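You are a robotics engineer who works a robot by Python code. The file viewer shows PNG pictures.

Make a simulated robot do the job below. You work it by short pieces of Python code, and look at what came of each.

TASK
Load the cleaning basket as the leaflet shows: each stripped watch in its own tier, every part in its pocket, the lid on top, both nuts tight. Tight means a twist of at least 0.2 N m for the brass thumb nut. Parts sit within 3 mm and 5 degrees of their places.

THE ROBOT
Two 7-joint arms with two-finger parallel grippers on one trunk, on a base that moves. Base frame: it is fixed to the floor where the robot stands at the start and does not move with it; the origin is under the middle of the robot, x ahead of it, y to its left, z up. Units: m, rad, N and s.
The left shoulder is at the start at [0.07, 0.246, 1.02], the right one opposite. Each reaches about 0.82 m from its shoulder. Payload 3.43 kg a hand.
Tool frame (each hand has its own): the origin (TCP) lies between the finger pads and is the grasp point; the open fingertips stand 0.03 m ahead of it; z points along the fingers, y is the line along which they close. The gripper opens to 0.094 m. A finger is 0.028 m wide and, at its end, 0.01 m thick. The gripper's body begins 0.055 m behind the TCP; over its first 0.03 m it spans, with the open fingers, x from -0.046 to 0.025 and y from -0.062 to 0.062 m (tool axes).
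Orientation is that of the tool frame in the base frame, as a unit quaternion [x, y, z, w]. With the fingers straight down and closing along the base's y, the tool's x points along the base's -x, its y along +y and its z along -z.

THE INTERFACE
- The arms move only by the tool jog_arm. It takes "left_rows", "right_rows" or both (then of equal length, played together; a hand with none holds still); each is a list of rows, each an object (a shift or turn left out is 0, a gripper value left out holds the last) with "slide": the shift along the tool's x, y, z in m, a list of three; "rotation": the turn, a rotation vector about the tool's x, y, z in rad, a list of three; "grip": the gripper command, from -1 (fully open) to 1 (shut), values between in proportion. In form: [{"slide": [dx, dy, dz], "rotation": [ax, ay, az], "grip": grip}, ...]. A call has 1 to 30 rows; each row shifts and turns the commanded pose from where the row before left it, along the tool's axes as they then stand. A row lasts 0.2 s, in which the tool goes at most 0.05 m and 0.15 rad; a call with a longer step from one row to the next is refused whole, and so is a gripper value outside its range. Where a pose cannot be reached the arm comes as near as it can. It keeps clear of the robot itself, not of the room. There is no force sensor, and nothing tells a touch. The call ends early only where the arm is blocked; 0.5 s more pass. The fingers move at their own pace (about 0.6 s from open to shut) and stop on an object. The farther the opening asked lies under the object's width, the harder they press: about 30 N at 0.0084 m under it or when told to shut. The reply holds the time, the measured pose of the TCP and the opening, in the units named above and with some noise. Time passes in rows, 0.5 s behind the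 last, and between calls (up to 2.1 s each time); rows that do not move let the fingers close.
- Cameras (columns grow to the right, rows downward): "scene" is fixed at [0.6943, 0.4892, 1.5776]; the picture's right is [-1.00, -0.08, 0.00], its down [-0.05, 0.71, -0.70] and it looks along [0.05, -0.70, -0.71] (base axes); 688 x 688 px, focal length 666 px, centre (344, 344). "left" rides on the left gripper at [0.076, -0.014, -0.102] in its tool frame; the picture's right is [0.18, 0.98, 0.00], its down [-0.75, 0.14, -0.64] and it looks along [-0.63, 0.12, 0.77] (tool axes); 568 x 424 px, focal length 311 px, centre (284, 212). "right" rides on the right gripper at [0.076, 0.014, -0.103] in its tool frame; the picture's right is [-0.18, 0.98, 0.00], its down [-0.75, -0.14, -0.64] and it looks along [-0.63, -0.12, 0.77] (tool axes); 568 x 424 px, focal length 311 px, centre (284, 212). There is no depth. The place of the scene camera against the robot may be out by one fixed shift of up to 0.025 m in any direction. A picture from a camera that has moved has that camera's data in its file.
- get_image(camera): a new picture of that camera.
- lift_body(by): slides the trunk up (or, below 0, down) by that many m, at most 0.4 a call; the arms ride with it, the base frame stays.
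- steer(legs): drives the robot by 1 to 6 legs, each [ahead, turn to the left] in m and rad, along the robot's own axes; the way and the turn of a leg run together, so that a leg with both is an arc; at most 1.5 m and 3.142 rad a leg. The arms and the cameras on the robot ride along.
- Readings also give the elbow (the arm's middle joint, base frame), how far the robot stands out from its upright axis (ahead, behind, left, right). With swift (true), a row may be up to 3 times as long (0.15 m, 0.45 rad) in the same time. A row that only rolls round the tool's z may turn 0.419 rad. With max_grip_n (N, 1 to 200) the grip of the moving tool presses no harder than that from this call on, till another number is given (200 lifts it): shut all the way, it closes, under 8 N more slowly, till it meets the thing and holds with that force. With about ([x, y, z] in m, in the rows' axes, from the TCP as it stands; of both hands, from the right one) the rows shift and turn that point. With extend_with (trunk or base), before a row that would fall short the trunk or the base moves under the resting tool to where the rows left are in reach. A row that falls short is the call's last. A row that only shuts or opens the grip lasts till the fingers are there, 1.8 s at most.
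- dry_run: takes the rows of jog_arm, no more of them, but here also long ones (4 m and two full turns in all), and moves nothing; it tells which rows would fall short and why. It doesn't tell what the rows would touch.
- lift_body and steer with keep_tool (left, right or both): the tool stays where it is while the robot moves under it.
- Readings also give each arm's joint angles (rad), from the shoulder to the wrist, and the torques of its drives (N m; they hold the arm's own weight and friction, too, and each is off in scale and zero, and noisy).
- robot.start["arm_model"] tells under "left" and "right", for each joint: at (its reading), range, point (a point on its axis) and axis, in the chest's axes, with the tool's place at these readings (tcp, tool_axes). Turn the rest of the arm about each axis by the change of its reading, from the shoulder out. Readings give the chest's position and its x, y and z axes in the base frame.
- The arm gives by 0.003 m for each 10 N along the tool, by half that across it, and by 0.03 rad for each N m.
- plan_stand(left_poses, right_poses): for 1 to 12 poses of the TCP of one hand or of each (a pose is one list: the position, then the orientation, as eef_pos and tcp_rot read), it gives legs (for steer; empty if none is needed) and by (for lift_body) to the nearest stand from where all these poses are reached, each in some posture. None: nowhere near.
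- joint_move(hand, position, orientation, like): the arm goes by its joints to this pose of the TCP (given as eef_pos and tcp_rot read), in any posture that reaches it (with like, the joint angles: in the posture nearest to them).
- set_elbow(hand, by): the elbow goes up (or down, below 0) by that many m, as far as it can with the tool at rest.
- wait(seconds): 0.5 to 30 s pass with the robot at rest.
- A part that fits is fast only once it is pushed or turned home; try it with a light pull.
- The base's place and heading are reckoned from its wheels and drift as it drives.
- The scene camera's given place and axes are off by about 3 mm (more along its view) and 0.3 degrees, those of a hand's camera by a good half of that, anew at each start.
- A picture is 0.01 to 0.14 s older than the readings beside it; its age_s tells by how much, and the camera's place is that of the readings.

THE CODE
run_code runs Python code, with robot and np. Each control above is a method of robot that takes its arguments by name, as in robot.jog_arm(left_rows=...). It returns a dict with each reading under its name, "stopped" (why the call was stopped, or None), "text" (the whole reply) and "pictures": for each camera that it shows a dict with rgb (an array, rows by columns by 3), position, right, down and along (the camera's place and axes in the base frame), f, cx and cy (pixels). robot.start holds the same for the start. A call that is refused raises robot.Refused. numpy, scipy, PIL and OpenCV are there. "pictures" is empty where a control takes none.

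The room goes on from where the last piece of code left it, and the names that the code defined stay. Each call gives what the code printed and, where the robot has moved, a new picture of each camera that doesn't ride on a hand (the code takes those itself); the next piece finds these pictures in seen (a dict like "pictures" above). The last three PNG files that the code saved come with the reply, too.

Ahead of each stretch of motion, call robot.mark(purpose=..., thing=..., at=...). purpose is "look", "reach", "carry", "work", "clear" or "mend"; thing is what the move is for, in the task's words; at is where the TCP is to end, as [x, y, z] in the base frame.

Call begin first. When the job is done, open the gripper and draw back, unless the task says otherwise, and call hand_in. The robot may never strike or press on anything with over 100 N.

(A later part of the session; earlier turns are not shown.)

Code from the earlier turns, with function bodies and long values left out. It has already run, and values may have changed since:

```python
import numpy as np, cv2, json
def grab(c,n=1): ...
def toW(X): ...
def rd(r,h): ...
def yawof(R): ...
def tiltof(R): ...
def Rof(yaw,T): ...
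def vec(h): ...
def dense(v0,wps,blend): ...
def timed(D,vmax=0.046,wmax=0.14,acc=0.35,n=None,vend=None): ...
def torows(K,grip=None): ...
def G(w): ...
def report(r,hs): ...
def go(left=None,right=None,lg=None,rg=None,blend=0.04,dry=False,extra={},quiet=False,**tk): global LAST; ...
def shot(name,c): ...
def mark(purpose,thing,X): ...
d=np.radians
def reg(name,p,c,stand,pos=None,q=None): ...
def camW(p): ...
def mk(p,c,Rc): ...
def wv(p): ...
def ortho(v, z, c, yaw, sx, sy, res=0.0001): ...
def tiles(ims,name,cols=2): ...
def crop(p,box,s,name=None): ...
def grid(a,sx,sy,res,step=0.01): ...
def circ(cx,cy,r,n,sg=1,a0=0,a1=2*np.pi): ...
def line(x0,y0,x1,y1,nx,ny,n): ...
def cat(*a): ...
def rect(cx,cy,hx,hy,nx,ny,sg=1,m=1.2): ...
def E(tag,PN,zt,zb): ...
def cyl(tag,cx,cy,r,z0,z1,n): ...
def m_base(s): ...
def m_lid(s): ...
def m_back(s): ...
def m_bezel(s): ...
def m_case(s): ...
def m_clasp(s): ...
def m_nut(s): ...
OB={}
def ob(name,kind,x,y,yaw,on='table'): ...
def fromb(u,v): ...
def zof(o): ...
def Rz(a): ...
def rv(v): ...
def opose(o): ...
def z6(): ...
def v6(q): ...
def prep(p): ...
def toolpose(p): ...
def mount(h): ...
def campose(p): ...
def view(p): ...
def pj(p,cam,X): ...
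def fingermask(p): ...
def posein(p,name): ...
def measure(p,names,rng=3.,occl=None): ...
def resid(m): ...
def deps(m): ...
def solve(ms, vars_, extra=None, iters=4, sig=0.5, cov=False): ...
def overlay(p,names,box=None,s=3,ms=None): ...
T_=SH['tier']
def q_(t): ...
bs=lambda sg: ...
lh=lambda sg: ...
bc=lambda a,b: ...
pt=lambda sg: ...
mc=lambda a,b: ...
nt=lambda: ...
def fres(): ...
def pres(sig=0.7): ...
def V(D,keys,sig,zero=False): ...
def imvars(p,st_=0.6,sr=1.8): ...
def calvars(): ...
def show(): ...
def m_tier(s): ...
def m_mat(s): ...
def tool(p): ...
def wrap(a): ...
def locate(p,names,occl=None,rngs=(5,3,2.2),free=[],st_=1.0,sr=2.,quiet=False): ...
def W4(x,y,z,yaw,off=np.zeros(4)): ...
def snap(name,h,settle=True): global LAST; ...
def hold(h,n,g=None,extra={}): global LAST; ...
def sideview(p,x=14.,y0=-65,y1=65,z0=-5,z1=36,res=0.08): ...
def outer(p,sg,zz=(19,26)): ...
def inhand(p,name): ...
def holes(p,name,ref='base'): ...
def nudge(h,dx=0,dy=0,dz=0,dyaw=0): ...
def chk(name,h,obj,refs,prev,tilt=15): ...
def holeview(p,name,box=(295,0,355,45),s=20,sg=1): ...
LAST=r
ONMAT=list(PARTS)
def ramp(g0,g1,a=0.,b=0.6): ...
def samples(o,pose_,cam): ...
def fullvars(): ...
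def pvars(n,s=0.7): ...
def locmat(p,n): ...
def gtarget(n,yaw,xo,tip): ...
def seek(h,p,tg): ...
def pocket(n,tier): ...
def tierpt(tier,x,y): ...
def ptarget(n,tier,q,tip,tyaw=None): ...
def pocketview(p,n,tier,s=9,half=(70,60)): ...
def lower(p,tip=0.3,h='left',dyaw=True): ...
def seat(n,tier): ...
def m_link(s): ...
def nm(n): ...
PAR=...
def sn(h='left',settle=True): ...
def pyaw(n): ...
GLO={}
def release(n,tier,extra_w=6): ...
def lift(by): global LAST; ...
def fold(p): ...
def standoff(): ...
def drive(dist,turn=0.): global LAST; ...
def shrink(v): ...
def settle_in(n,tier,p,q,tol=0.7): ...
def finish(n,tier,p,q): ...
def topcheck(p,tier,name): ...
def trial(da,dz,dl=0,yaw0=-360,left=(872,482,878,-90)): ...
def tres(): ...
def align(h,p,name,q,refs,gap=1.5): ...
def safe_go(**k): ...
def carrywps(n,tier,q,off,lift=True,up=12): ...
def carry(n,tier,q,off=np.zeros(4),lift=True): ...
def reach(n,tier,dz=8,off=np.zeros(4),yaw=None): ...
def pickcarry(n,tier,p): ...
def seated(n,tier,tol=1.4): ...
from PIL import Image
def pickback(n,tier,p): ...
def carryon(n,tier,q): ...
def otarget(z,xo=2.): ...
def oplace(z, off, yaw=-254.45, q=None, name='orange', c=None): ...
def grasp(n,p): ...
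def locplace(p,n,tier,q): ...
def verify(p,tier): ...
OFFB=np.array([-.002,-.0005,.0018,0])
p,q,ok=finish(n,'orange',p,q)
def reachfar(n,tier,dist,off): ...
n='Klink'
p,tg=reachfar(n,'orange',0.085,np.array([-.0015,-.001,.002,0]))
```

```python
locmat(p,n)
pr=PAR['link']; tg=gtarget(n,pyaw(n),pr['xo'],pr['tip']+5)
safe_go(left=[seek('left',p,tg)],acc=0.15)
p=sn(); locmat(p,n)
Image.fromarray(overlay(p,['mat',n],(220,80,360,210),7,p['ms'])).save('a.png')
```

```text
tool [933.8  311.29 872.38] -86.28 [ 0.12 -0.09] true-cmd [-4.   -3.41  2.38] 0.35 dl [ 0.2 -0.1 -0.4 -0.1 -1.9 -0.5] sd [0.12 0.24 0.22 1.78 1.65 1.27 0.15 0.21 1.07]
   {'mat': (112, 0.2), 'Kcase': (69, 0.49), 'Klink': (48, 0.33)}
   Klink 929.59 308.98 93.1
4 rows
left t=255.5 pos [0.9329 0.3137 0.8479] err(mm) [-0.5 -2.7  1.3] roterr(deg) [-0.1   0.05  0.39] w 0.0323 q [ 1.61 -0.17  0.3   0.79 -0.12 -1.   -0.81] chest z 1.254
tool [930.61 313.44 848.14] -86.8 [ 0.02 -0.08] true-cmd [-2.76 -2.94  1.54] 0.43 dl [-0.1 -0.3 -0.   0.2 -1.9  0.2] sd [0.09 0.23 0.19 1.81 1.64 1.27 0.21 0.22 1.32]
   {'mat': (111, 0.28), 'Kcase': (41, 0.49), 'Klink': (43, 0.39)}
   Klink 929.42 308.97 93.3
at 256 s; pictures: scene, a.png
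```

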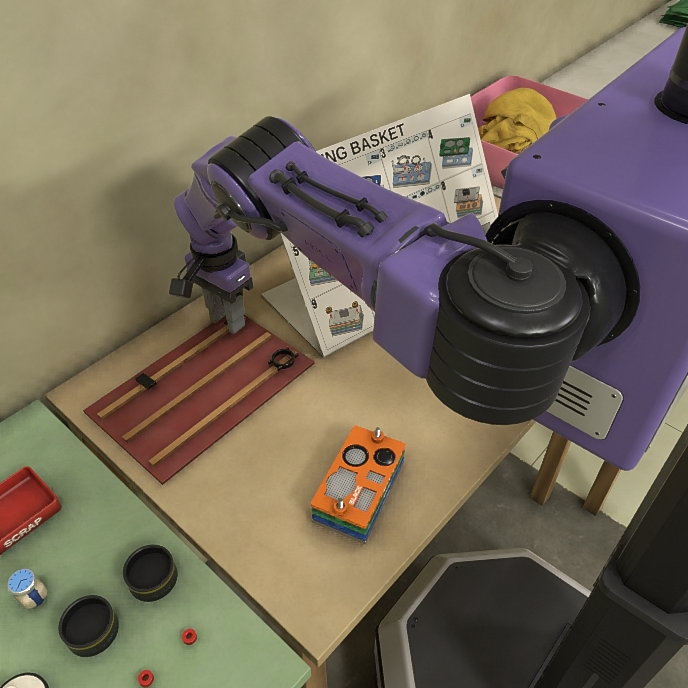

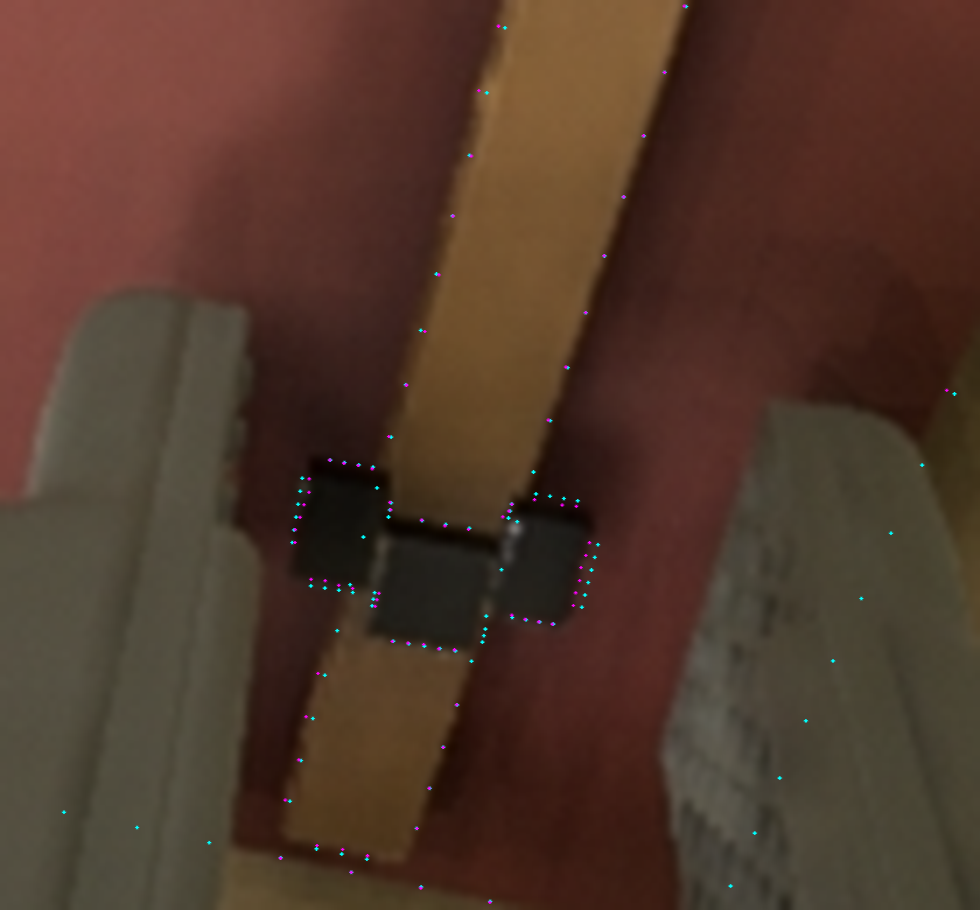

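```python
def pickback(n,tier,p,dist=-0.085):
    pg,q=grasp(n,p)
    assert abs(LAST['left_width']*1000-PAR[OB[n]['kind']]['w'])<1.6
    ONMAT.remove(n); GLO['q']=q; GLO['pg']=pg
    wps,tg=carrywps(n,tier,q,OFFB); mark('carry',nm(n),(tg[:3]-[0,0,4.5])/1000)
    c=vec('left'); go(left=[[c[0],c[1],0.876,c[3]]])
    drive(dist)
    p=sn(settle=False); p['held']={n:dict(q)}
    names=['mat']+ONMAT
    locate(p,names,occl=names+[n],rngs=(8,5,3),st_=4,sr=4)
    Image.fromarray(overlay(p,names+[n],None,2,p['ms'])).save('a.png')
    return p,q
p,q=pickback(n,'orange',p)
```

```text
3 rows
left t=256.8 pos [0.9293 0.3126 0.8439] err(mm) [-2.6 -3.3  1.5] roterr(deg) [-0.21  0.1   0.41] w 0.0323 q [ 1.6  -0.17  0.3   0.8  -0.12 -0.99 -0.81] chest z 1.254
left t=257.7 pos [0.9296 0.3123 0.8438] err(mm) [-2.4 -3.6  1.4] roterr(deg) [-0.21  0.1   0.41] w 0.0197 q [ 1.6  -0.17  0.3   0.79 -0.12 -0.99 -0.81] chest z 1.254
tool [928.95 312.75 844.29] -86.76 [ 0.01 -0.14] true-cmd [-3.   -3.15  1.85] 0.38 dl [ 0.9  0.2  0.2  0.7 -2.4 -1.1] sd [0.09 0.24 0.19 1.81 1.65 1.31 0.21 0.24 1.32]
   {'mat': (103, 0.33), 'Kcase': (40, 0.47), 'Klink': (30, 0.32)}
   Klink 929.51 309.06 93.5
   inhand {'x': -3.64, 'y': 0.35, 'z': 31.52, 'yaw': 0.31, 'rx': 0.0, 'ry': 0.0}
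3 rows
left t=258.7 pos [0.9309 0.3133 0.8787] err(mm) [-1.1 -2.6  2.7] roterr(deg) [-0.21  0.1   0.41] w 0.0197 q [ 1.72 -0.16  0.31  0.91 -0.11 -1.   -0.8 ] chest z 1.254
drove [-0.0833 -0.0007  0.    ] 0.0009 None chest [0.2454 0.2294 1.2541]
left t=260.9 pos [0.8463 0.313  0.8787] err(mm) [-2.2 -2.5  2.7] roterr(deg) [-0.21  0.1   0.36] w 0.0197 q [ 1.72 -0.16  0.31  0.9  -0.11 -1.   -0.79] chest z 1.2541
right t=260.9 pos [ 0.5163 -0.1258  0.881 ] err(mm) [-1.3 -3.1  1. ] roterr(deg) [ 0.05 -0.1   0.19] w 0.05 q [1.31 1.73 1.11 2.37 0.7  1.25 0.18] chest z 1.2541
tool [846.34 313.04 878.27] -86.74 [ 0.05 -0.08] true-cmd [-2.18 -2.43  2.27] 0.35 dl [ 1.2 -0.3 -0.2  0.8 -2.4 -2.3] sd [0.14 0.22 0.16 2.26 1.63 1.35]
   {'mat': (151, 0.13), 'Kcase': (81, 0.52)}
at 261 s; pictures: scene, a.png
```

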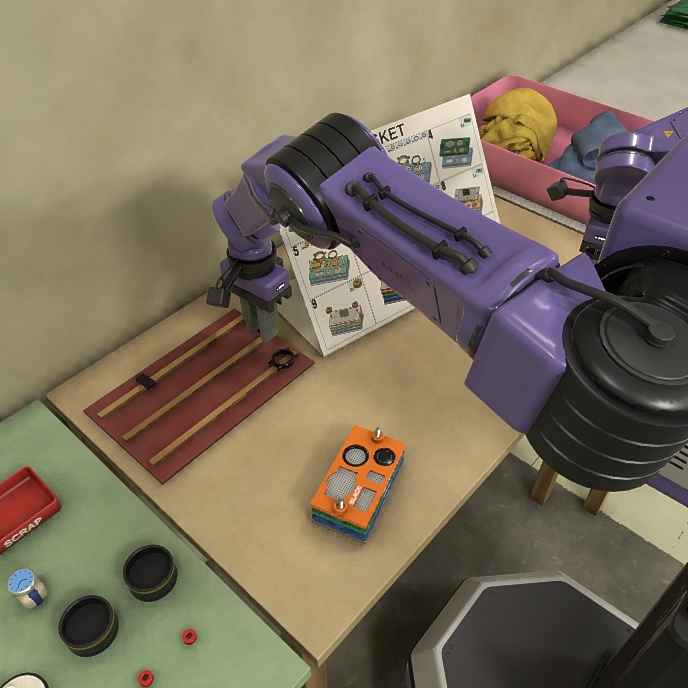

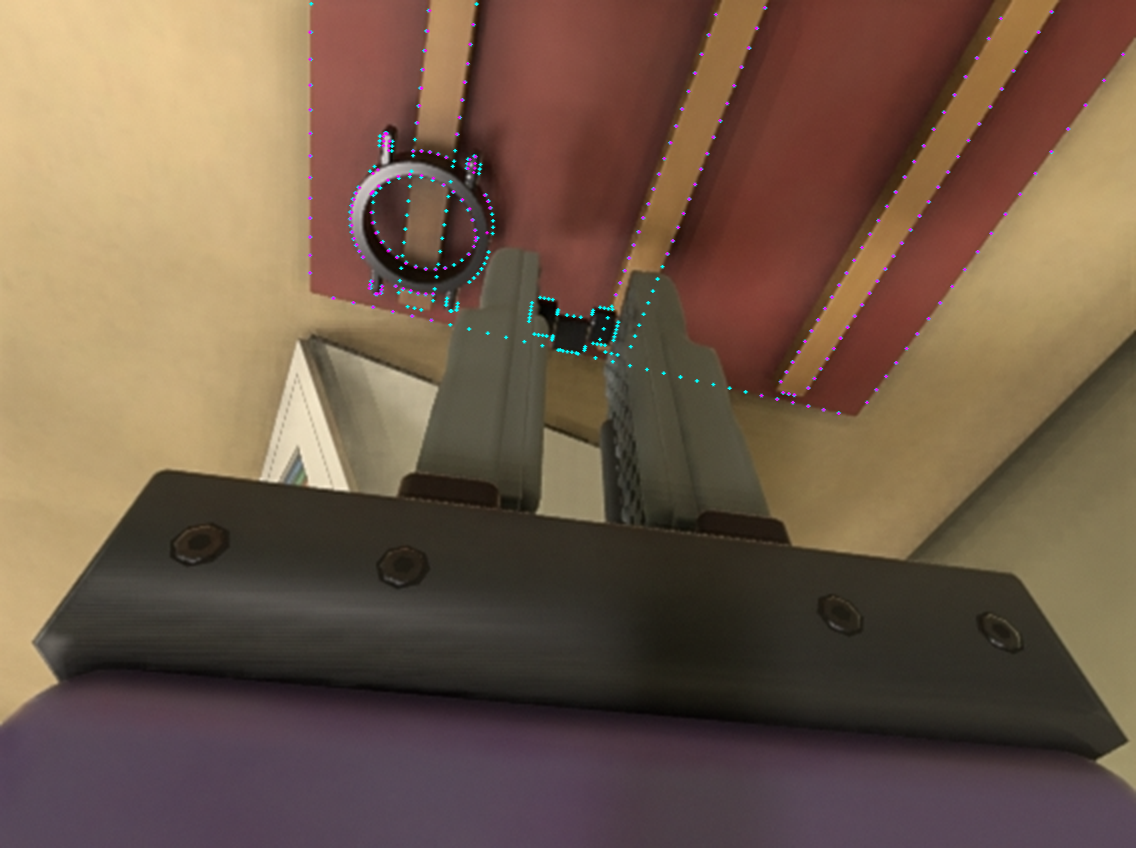

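```python
fold(p); OFFB=np.array([-.0005,-.0015,.0015,.003])
p,q=carryon(n,'orange',q)
```

```text
stand {'x': np.float64(-0.49), 'y': np.float64(-0.35), 'rz': -0.56}
13 rows
left t=263.9 pos [0.5448 0.4077 0.8822] err(mm) [-4.2 -3.4  2.2] roterr(deg) [-0.25  0.33  0.04] w 0.0197 q [ 2.26 -0.25  0.18  2.33 -0.31  0.12 -0.76] chest z 1.2541
tool [545.79 408.07 882.73] -74.91 [-0.29 -0.19] true-cmd [-3.13 -3.01  2.69] -0.04 dl [ 1.2  0.8  0.   0.7 -0.5 -0.9] sd [0.12 0.1  0.21 1.75 1.9  1.46 0.15 0.17 0.72]
   {'orange': (123, 0.19), 'Klink': (29, 0.35)}
   inhand {'x': -3.48, 'y': -0.21, 'z': 31.52, 'yaw': 0.07} part-pocket [-3.04 -1.53  5.78] yaw -0.14 tips over tier 7.29
at 264 s; pictures: scene, b.png
```

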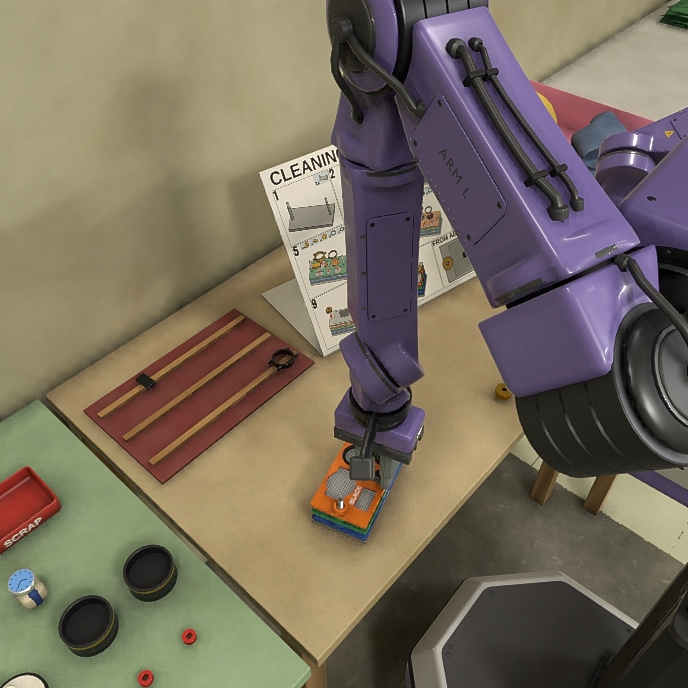

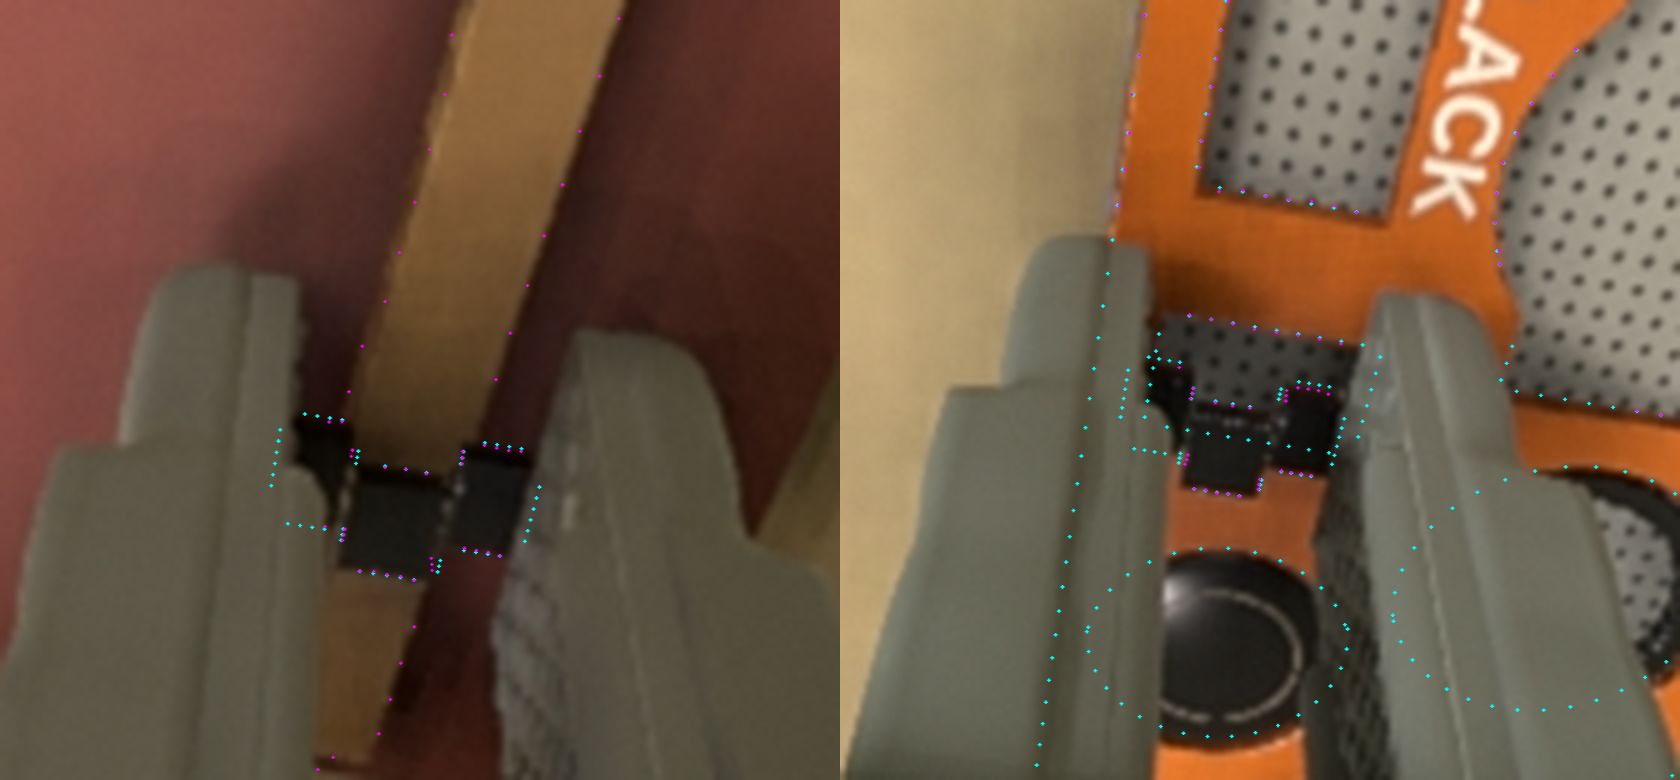

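```python
p,q,ok=finish(n,'orange',p,q); print(ok)
```

```text
4 rows
left t=265.4 pos [0.5481 0.4086 0.8805] err(mm) [-3.4 -3.5  3. ] roterr(deg) [0.15 0.07 0.43] w 0.0197 q [ 2.25 -0.26  0.17  2.32 -0.3   0.12 -0.75] chest z 1.2546
tool [549.03 409.01 880.22] -74.43 [0.04 0.17] true-cmd [-2.48 -3.14  2.76] 0.33 dl [ 1.8  0.7 -0.7  0.2 -0.7 -0.8] sd [0.12 0.1  0.21 1.79 1.91 1.48 0.15 0.19 0.7 ]
   {'orange': (119, 0.22), 'Klink': (30, 0.39)}
   inhand {'x': -3.76, 'y': -0.18, 'z': 31.52, 'yaw': -0.14} part-pocket [ 0.5  -0.63  3.25] yaw 0.14 tips over tier 4.78
3 rows
left t=266.7 pos [0.5496 0.4073 0.8779] err(mm) [-1.7 -5.2  2.7] roterr(deg) [0.15 0.07 0.54] w 0.0197 q [ 2.24 -0.27  0.17  2.31 -0.3   0.12 -0.75] chest z 1.2546
tool [549.19 408.67 877.7 ] -74.45 [0.05 0.16] true-cmd [-2.04 -3.83  2.5 ] 0.42 dl [ 1.1  1.1 -0.8  0.2 -0.6 -0.7] sd [0.11 0.09 0.2  1.79 1.91 1.47 0.16 0.17 0.73]
   {'orange': (119, 0.21), 'Klink': (28, 0.38)}
   inhand {'x': -3.7, 'y': -0.15, 'z': 31.52, 'yaw': -0.21} part-pocket [ 0.69 -0.92  0.74] yaw 0.03 tips over tier 2.27
2 rows
left t=267.9 pos [0.5485 0.4092 0.8759] err(mm) [-2.4 -3.8  0.7] roterr(deg) [0.15 0.07 0.57] w 0.0197 q [ 2.23 -0.27  0.16  2.31 -0.3   0.13 -0.75] chest z 1.2545
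tool [548.87 409.01 876.93] -74.44 [0.03 0.23] true-cmd [-1.99 -4.    1.74] 0.46 dl [ 1.7  0.7  0.3  0.3 -1.  -1.3] sd [0.12 0.1  0.21 1.77 1.91 1.48 0.16 0.21 0.75]
   {'orange': (117, 0.25), 'Klink': (30, 0.52)}
   inhand {'x': -3.92, 'y': -0.08, 'z': 31.52, 'yaw': -0.21} part-pocket [ 0.48 -0.74 -0.03] yaw 0.05 tips over tier 1.5
2 rows
left t=269.2 pos [0.548  0.4095 0.8784] err(mm) [-2.6 -3.9  2.2] roterr(deg) [ 0.11 -0.04  0.61] w 0.0197 q [ 2.24 -0.26  0.17  2.32 -0.3   0.13 -0.75] chest z 1.2546
tool [547.68 410.18 878.89] -74.43 [0.02 0.22] true-cmd [-2.91 -3.23  2.68] 0.51 dl [ 0.8  0.7  0.4  0.6 -0.7 -1. ] sd [0.12 0.1  0.22 1.8  1.91 1.49 0.16 0.2  0.74]
   {'orange': (117, 0.21), 'Klink': (29, 0.23)}
   inhand {'x': -3.95, 'y': -0.09, 'z': 31.52, 'yaw': -0.23} part-pocket [-0.71  0.4   1.92] yaw 0.03 tips over tier 3.46
False
at 270 s; pictures: scene, a.png
```

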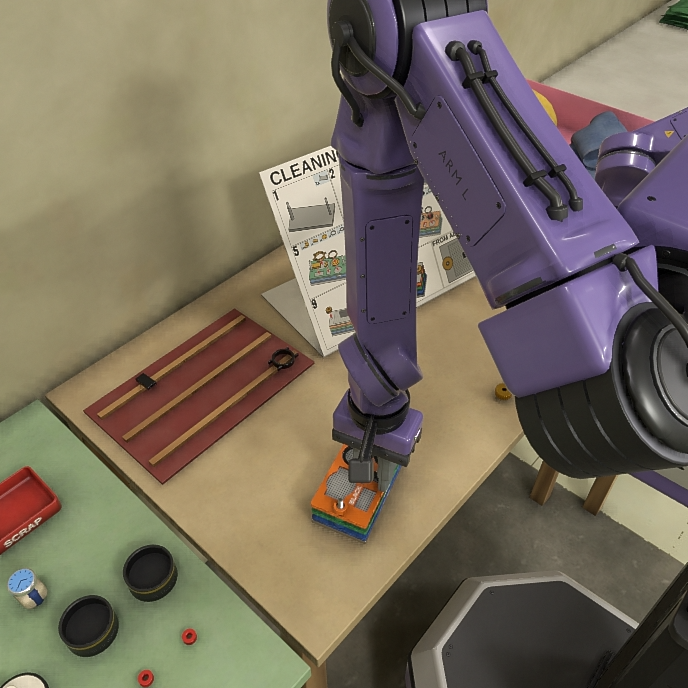

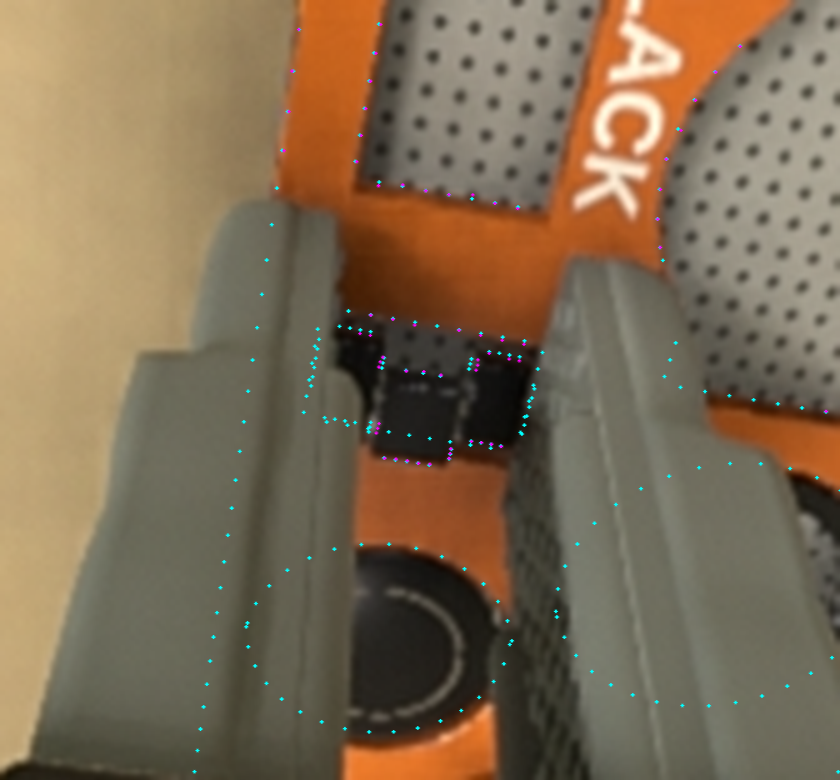

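```python
go(left=[nudge('left',0,0,-1.3)],acc=0.04)
p=sn(); q=locplace(p,n,'orange',q); a1=pocketview(p,n,'orange',5,(84,78))
def tierr(p,tier): return (Rz(-d(OB[tier]['yaw']))@np.r_[p['e'][:2],0])[:2]
print(tierr(p,'orange'))
if np.abs(tierr(p,'orange')).max()<0.85:
    p=release(n,'orange'); tiles([a1,pocketview(p,n,'orange',5,(84,78))],'a.png')
else: Image.fromarray(a1).save('a.png'); print('held')
```

```text
2 rows
left t=270.2 pos [0.5465 0.4095 0.8778] err(mm) [-4.1 -3.9  2.9] roterr(deg) [0.15 0.07 0.61] w 0.0197 q [ 2.24 -0.27  0.16  2.32 -0.3   0.13 -0.75] chest z 1.2546
tool [547.68 410.07 877.89] -74.41 [0.04 0.19] true-cmd [-2.9  -3.34  2.97] 0.53 dl [ 1.2  1.  -0.3  0.5 -0.6 -1.4] sd [0.12 0.1  0.22 1.84 1.92 1.51 0.17 0.23 0.76]
   {'orange': (108, 0.21), 'Klink': (30, 0.36)}
   inhand {'x': -3.82, 'y': -0.1, 'z': 31.52, 'yaw': -0.15} part-pocket [-0.74  0.4   0.92] yaw 0.15 tips over tier 2.46
[0.5757 0.6069]
left t=271.2 pos [0.549  0.4096 0.8784] err(mm) [-1.6 -3.8  3.5] roterr(deg) [ 0.32 -0.12  0.04] w 0.0265 q [ 2.24 -0.26  0.16  2.32 -0.31  0.13 -0.76] chest z 1.2546
tool [548.55 410.55 877.57] -74.98 [0.12 0.31] true-cmd [-2.04 -2.87  2.65] -0.05 dl [ 0.5  0.5 -1.2  0.3 -0.5 -0.9] sd [0.12 0.1  0.24 1.9  1.93 1.54 0.37 0.25 1.   1.   0.18 0.18 1.  ]
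   {'orange': (103, 0.24), 'Kback': (20, 0.7), 'Klink': (30, 0.23)}
   Kback in tier frame [-0.1   0.09] 0.0
   Kbezel in tier frame [ 0.22 -0.16] 0.0
   Klink in tier frame [-0.55  0.45] 0.3
at 271 s; pictures: scene, a.png
```

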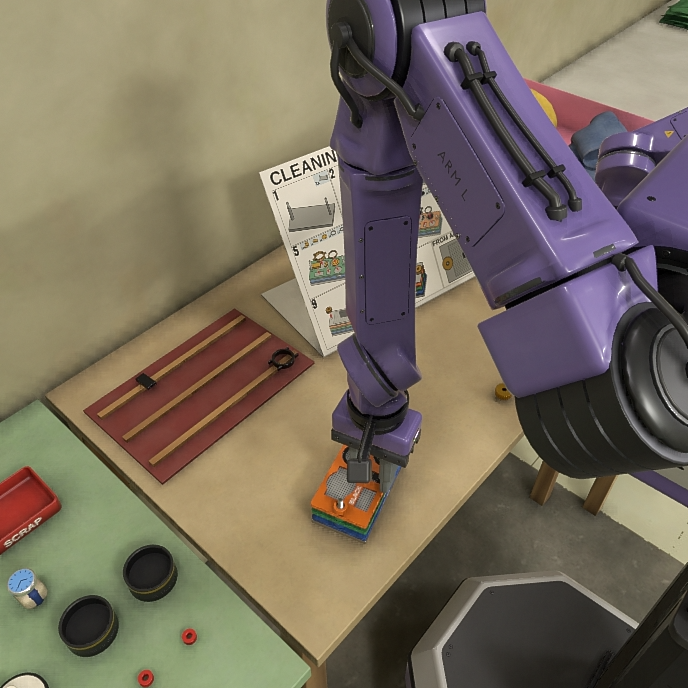

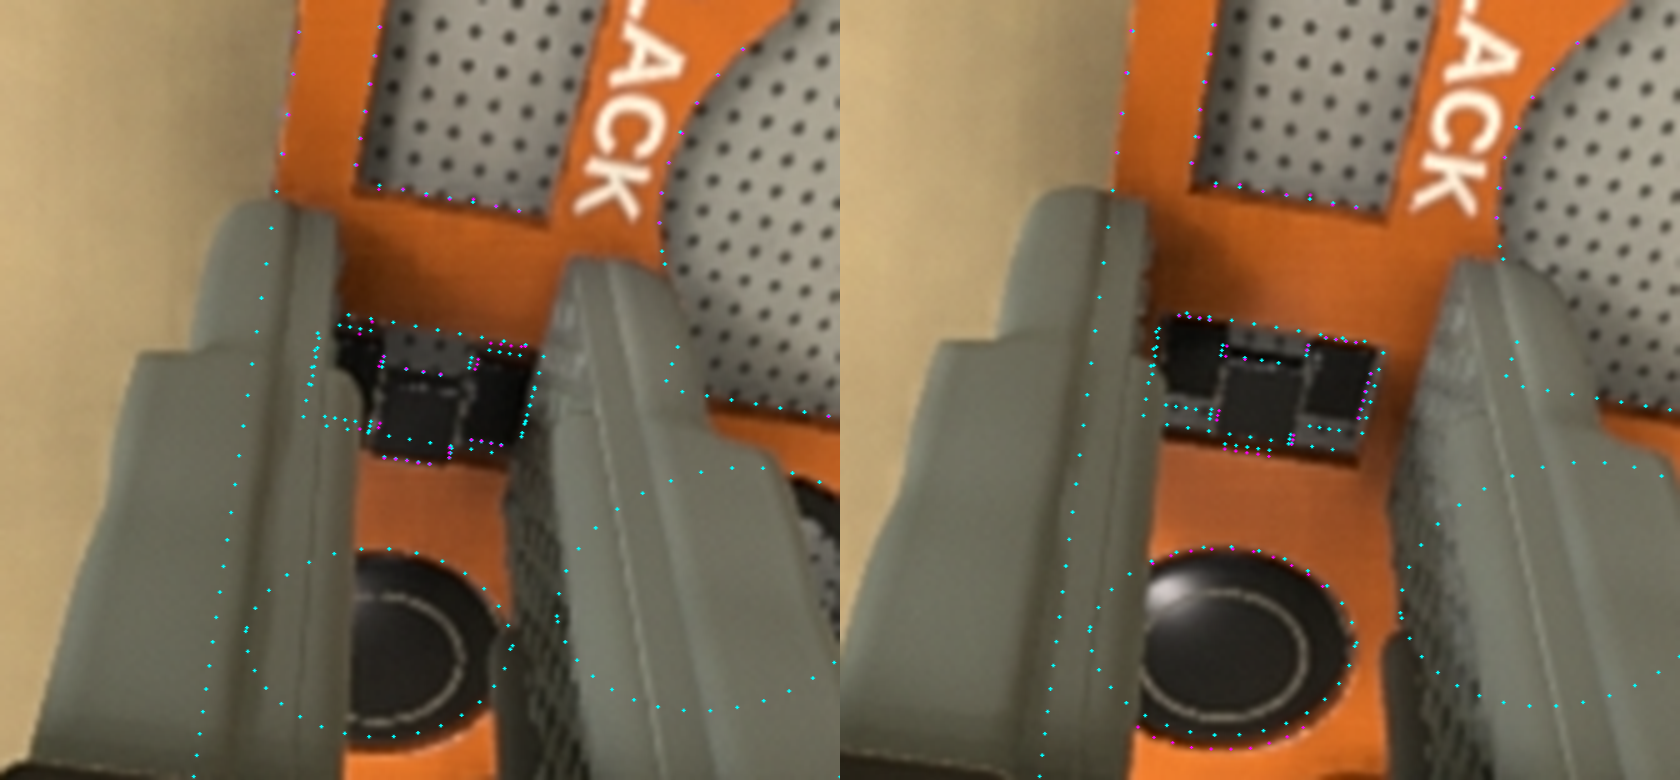

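```python
n='Kclasp'
p,tg=reachfar(n,'orange',0.072,np.array([-.003,-.003,.002,0])); print(tg, toW(LAST['left_elbow']))
ps=grab('scene'); crop(ps,(300,415,415,555),7,'b.png')
```

```text
14 rows
left t=274.4 pos [0.8682 0.4812 0.8722] err(mm) [-2.5 -1.7  2.2] roterr(deg) [0.07 0.15 0.27] w 0.0265 q [ 1.72 -0.02 -0.06  0.91  0.34 -0.96  0.25] chest z 1.2546
drove [0.0727 0.0003 0.    ] 0.0017 None chest [0.3171 0.2291 1.2545]
left t=276.7 pos [0.9403 0.4823 0.8739] err(mm) [-2.6 -1.5  3.9] roterr(deg) [0.11 0.04 0.06] w 0.0265 q [ 1.73 -0.02 -0.06  0.91  0.34 -0.95  0.25] chest z 1.2545
right t=276.7 pos [ 0.5881 -0.1258  0.8817] err(mm) [-2.7 -3.4  1.7] roterr(deg) [ 0.05 -0.1   0.1 ] w 0.05 q [1.31 1.73 1.11 2.37 0.7  1.25 0.18] chest z 1.2545
tool [938.9  482.51 873.03] 2.11 [ 0.15 -0.05] true-cmd [-4.   -1.29  3.03] 0.1 dl [-0.8  0.1 -0.  -2.4 -1.9  0. ] sd [0.18 0.2  0.26 2.54 2.78 1.3 ]
   {'mat': (164, 0.18), 'Kclasp': (42, 0.67)}
stand {'x': np.float64(-1.33), 'y': np.float64(-0.28), 'rz': -0.56}
[936.1008 479.897  853.5841   1.9059] [0.6742 0.4736 1.27  ]
at 277 s; pictures: scene, a.png, b.png
```

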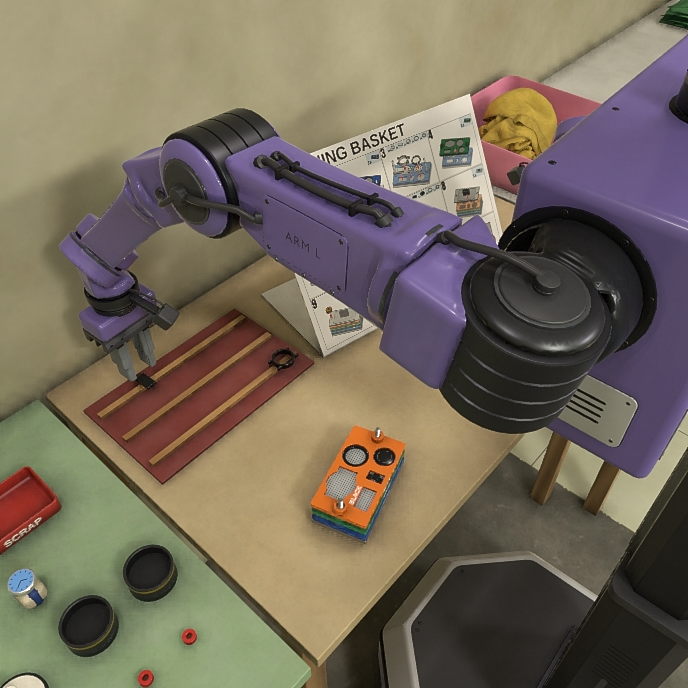

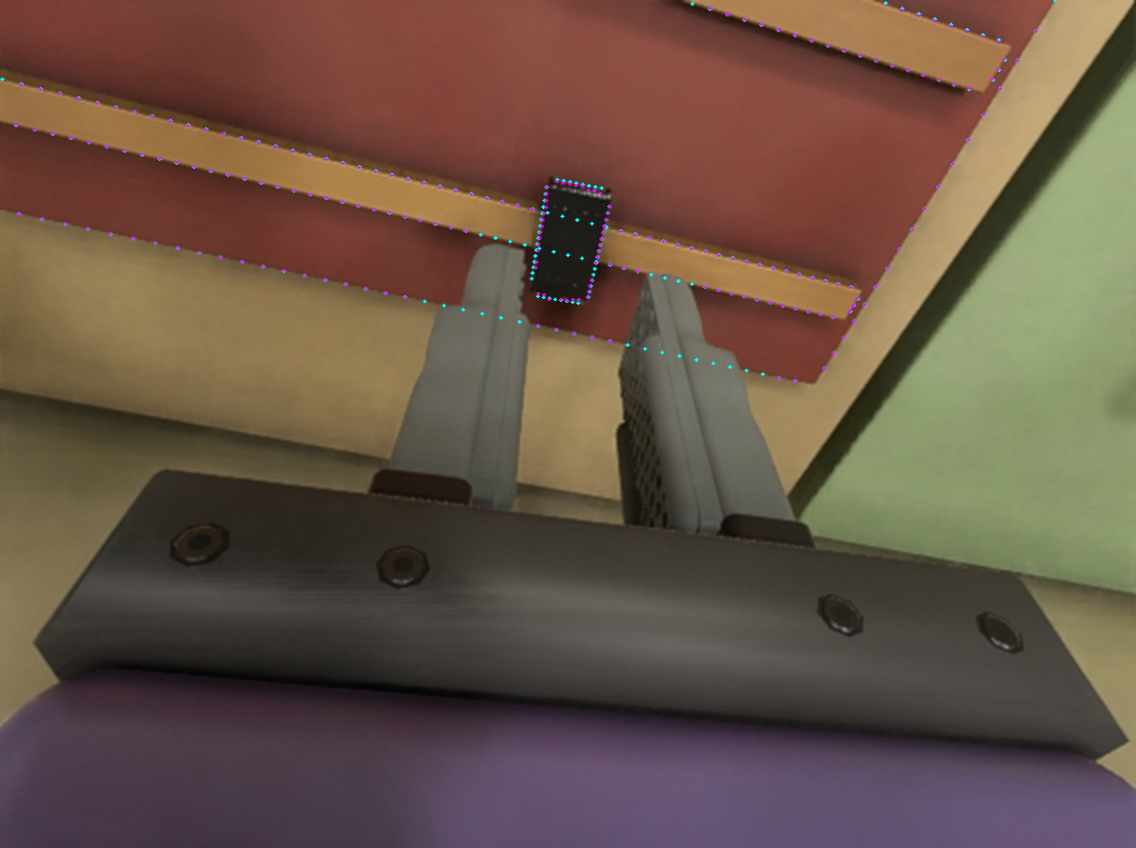

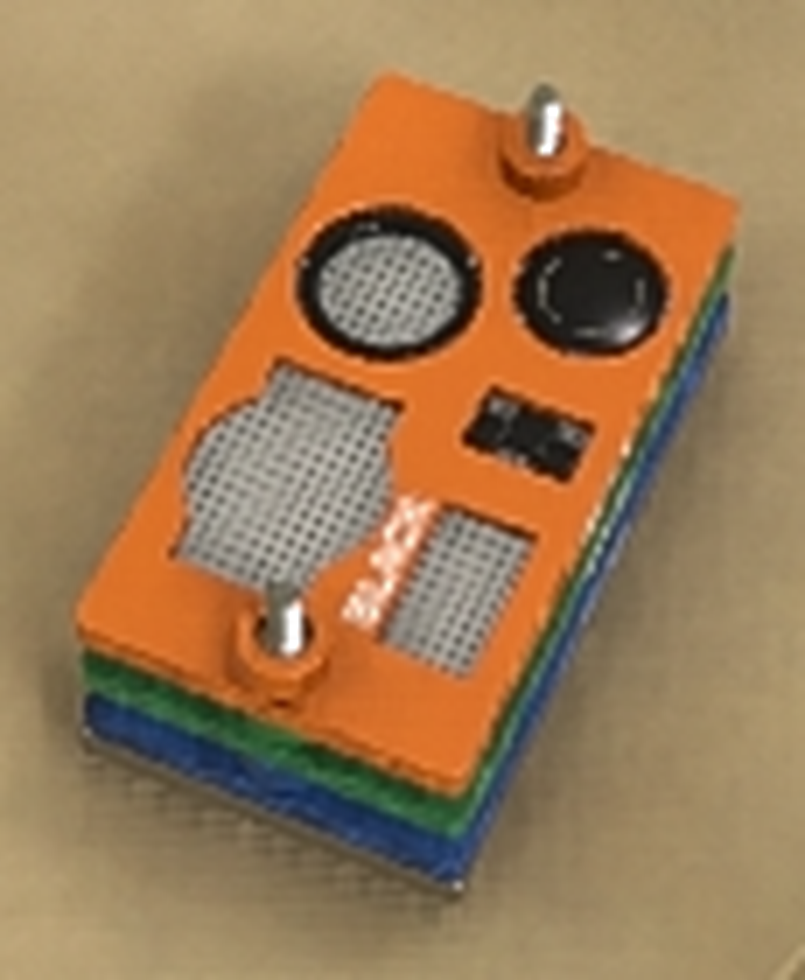

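```python
locmat(p,n)
pr=PAR['clasp']; tg=gtarget(n,pyaw(n),pr['xo'],pr['tip']+5.5)
safe_go(left=[seek('left',p,tg)],acc=0.15)
p=sn(); locmat(p,n); a1=overlay(p,['mat',n],(240,90,340,200),8,p['ms'])
OB[n]['bright']=True; locmat(p,n); a2=overlay(p,['mat',n],(240,90,340,200),8,p['ms']); OB[n]['bright']=False; locmat(p,n)
tiles([a1,a2],'a.png')
```

```text
tool [938.98 482.35 873.03] 2.14 [0.08 0.03] true-cmd [-3.92 -1.44  3.03] 0.13 dl [ 0.1 -0.2 -0.  -1.1 -0.7  0.5] sd [0.14 0.27 0.26 1.7  1.8  0.91 0.31 0.24 1.03]
   {'mat': (164, 0.2), 'Kclasp': (35, 0.3)}
   Kclasp 934.57 479.74 1.5
4 rows
left t=277.7 pos [0.9377 0.4798 0.8514] err(mm) [-2.8 -1.4  3.3] roterr(deg) [0.07 0.15 0.32] w 0.0265 q [ 1.67 -0.03 -0.06  0.87  0.33 -0.94  0.24] chest z 1.2539
tool [936.72 479.63 851.15] 1.66 [-0.11  0.06] true-cmd [-3.77 -1.6   3.09] 0.27 dl [ 1.  -0.5  0.  -0.3 -1.1 -0.3] sd [0.1  0.25 0.2  1.6  1.73 0.95 0.26 0.25 1.18]
   {'mat': (156, 0.2), 'Kclasp': (39, 0.48)}
   Kclasp 934.6 479.62 1.4
tool [936.72 479.61 851.16] 1.66 [-0.11  0.06] true-cmd [-3.77 -1.62  3.1 ] 0.27 dl [ 1.  -0.5  0.  -0.3 -1.1 -0.3] sd [0.1  0.25 0.2  1.6  1.73 0.95 0.16 0.26 1.19]
   {'mat': (155, 0.2), 'Kclasp': (40, 0.66)}
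   Kclasp 934.84 479.62 1.5
tool [936.72 479.61 851.16] 1.66 [-0.11  0.06] true-cmd [-3.77 -1.62  3.1 ] 0.27 dl [ 1.  -0.5  0.  -0.3 -1.1 -0.3] sd [0.1  0.25 0.2  1.6  1.73 0.95 0.27 0.25 1.16]
   {'mat': (155, 0.19), 'Kclasp': (39, 0.31)}
   Kclasp 934.65 479.59 1.4
at 278 s; pictures: scene, a.png
```

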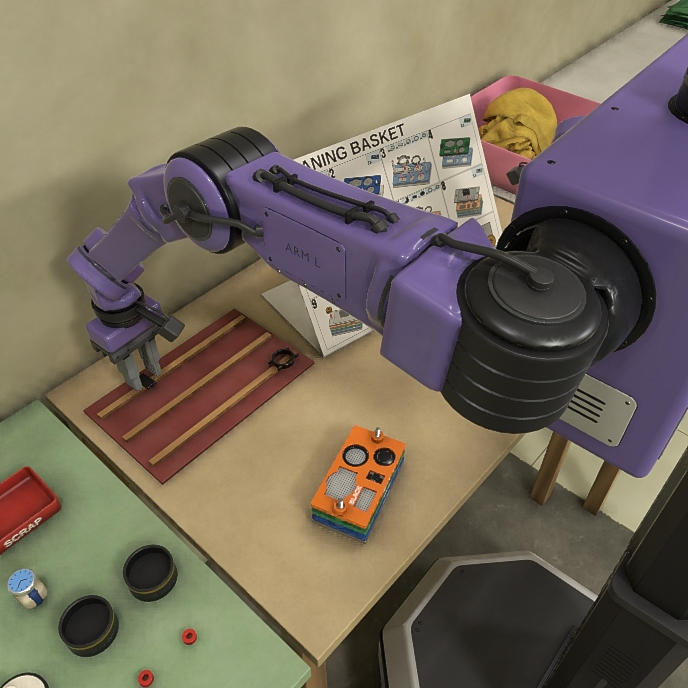

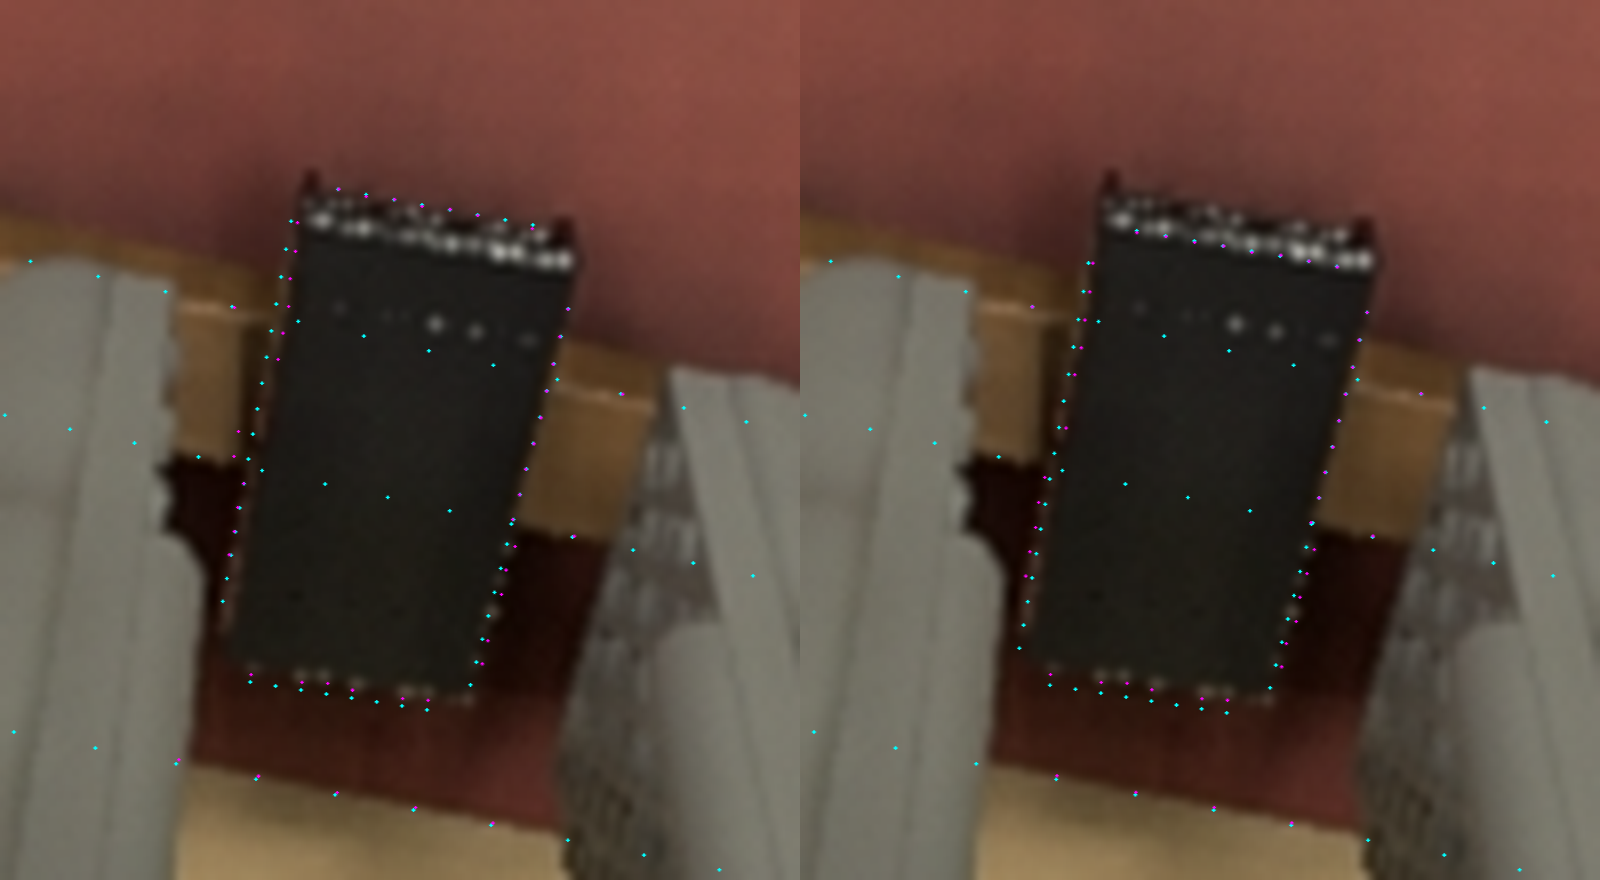

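```python
p,q=pickback(n,'orange',p,-0.075)
pg=GLO['pg']; a1=overlay(pg,[n],(240,90,340,200),8,pg['ms']); a2=overlay(p,[n],(240,90,340,200),8)
tiles([a1,a2],'b.png')
```

```text
3 rows
left t=279.1 pos [0.9383 0.4809 0.8455] err(mm) [-2.1 -0.4  3. ] roterr(deg) [0.11 0.04 0.14] w 0.0265 q [ 1.65 -0.03 -0.06  0.85  0.32 -0.93  0.23] chest z 1.2539
left t=280.0 pos [0.9386 0.4806 0.8452] err(mm) [-1.8 -0.6  2.7] roterr(deg) [0.11 0.04 0.14] w 0.0156 q [ 1.65 -0.03 -0.06  0.85  0.32 -0.94  0.23] chest z 1.2539
tool [936.6  480.01 845.1 ] 1.18 [-0.02  0.13] true-cmd [-3.82 -1.25  2.61] 0.09 dl [-0.5 -0.3  0.1 -0.5 -0.4  0.4] sd [0.09 0.25 0.19 1.58 1.72 0.95 0.27 0.7  1.89]
   {'mat': (157, 0.17), 'Kclasp': (11, 0.84)}
   Kclasp 934.95 480.05 1.4
   inhand {'x': 1.64, 'y': 0.0, 'z': 32.32, 'yaw': -179.82, 'rx': 0.0, 'ry': 0.0}
3 rows
left t=281.0 pos [0.94   0.4782 0.8786] err(mm) [-0.4 -3.1  2.6] roterr(deg) [0.11 0.04 0.14] w 0.0156 q [ 1.75 -0.03 -0.05  0.94  0.33 -0.95  0.24] chest z 1.2539
drove [-0.073  -0.0012  0.    ] -0.0011 None chest [0.2441 0.2302 1.2537]
left t=283.4 pos [0.866  0.476  0.8776] err(mm) [-1.6 -3.7  1.6] roterr(deg) [ 0.07  0.14 -0.06] w 0.0156 q [ 1.75 -0.03 -0.05  0.94  0.33 -0.95  0.24] chest z 1.2537
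right t=283.4 pos [ 0.517  -0.1267  0.8809] err(mm) [-0.4 -3.2  0.9] roterr(deg) [ 0.15 -0.06  0.04] w 0.05 q [1.31 1.73 1.11 2.37 0.7  1.25 0.18] chest z 1.2537
tool [866.72 477.51 878.11] 1.12 [-0.12  0.14] true-cmd [-0.96 -2.19  2.11] 0.09 dl [ 1.2  1.6 -0.   0.5  0.6  2.2] sd [0.11 0.32 0.24 1.8  1.93 0.98]
   {'mat': (261, 0.13)}
at 283 s; pictures: scene, a.png, b.png
```

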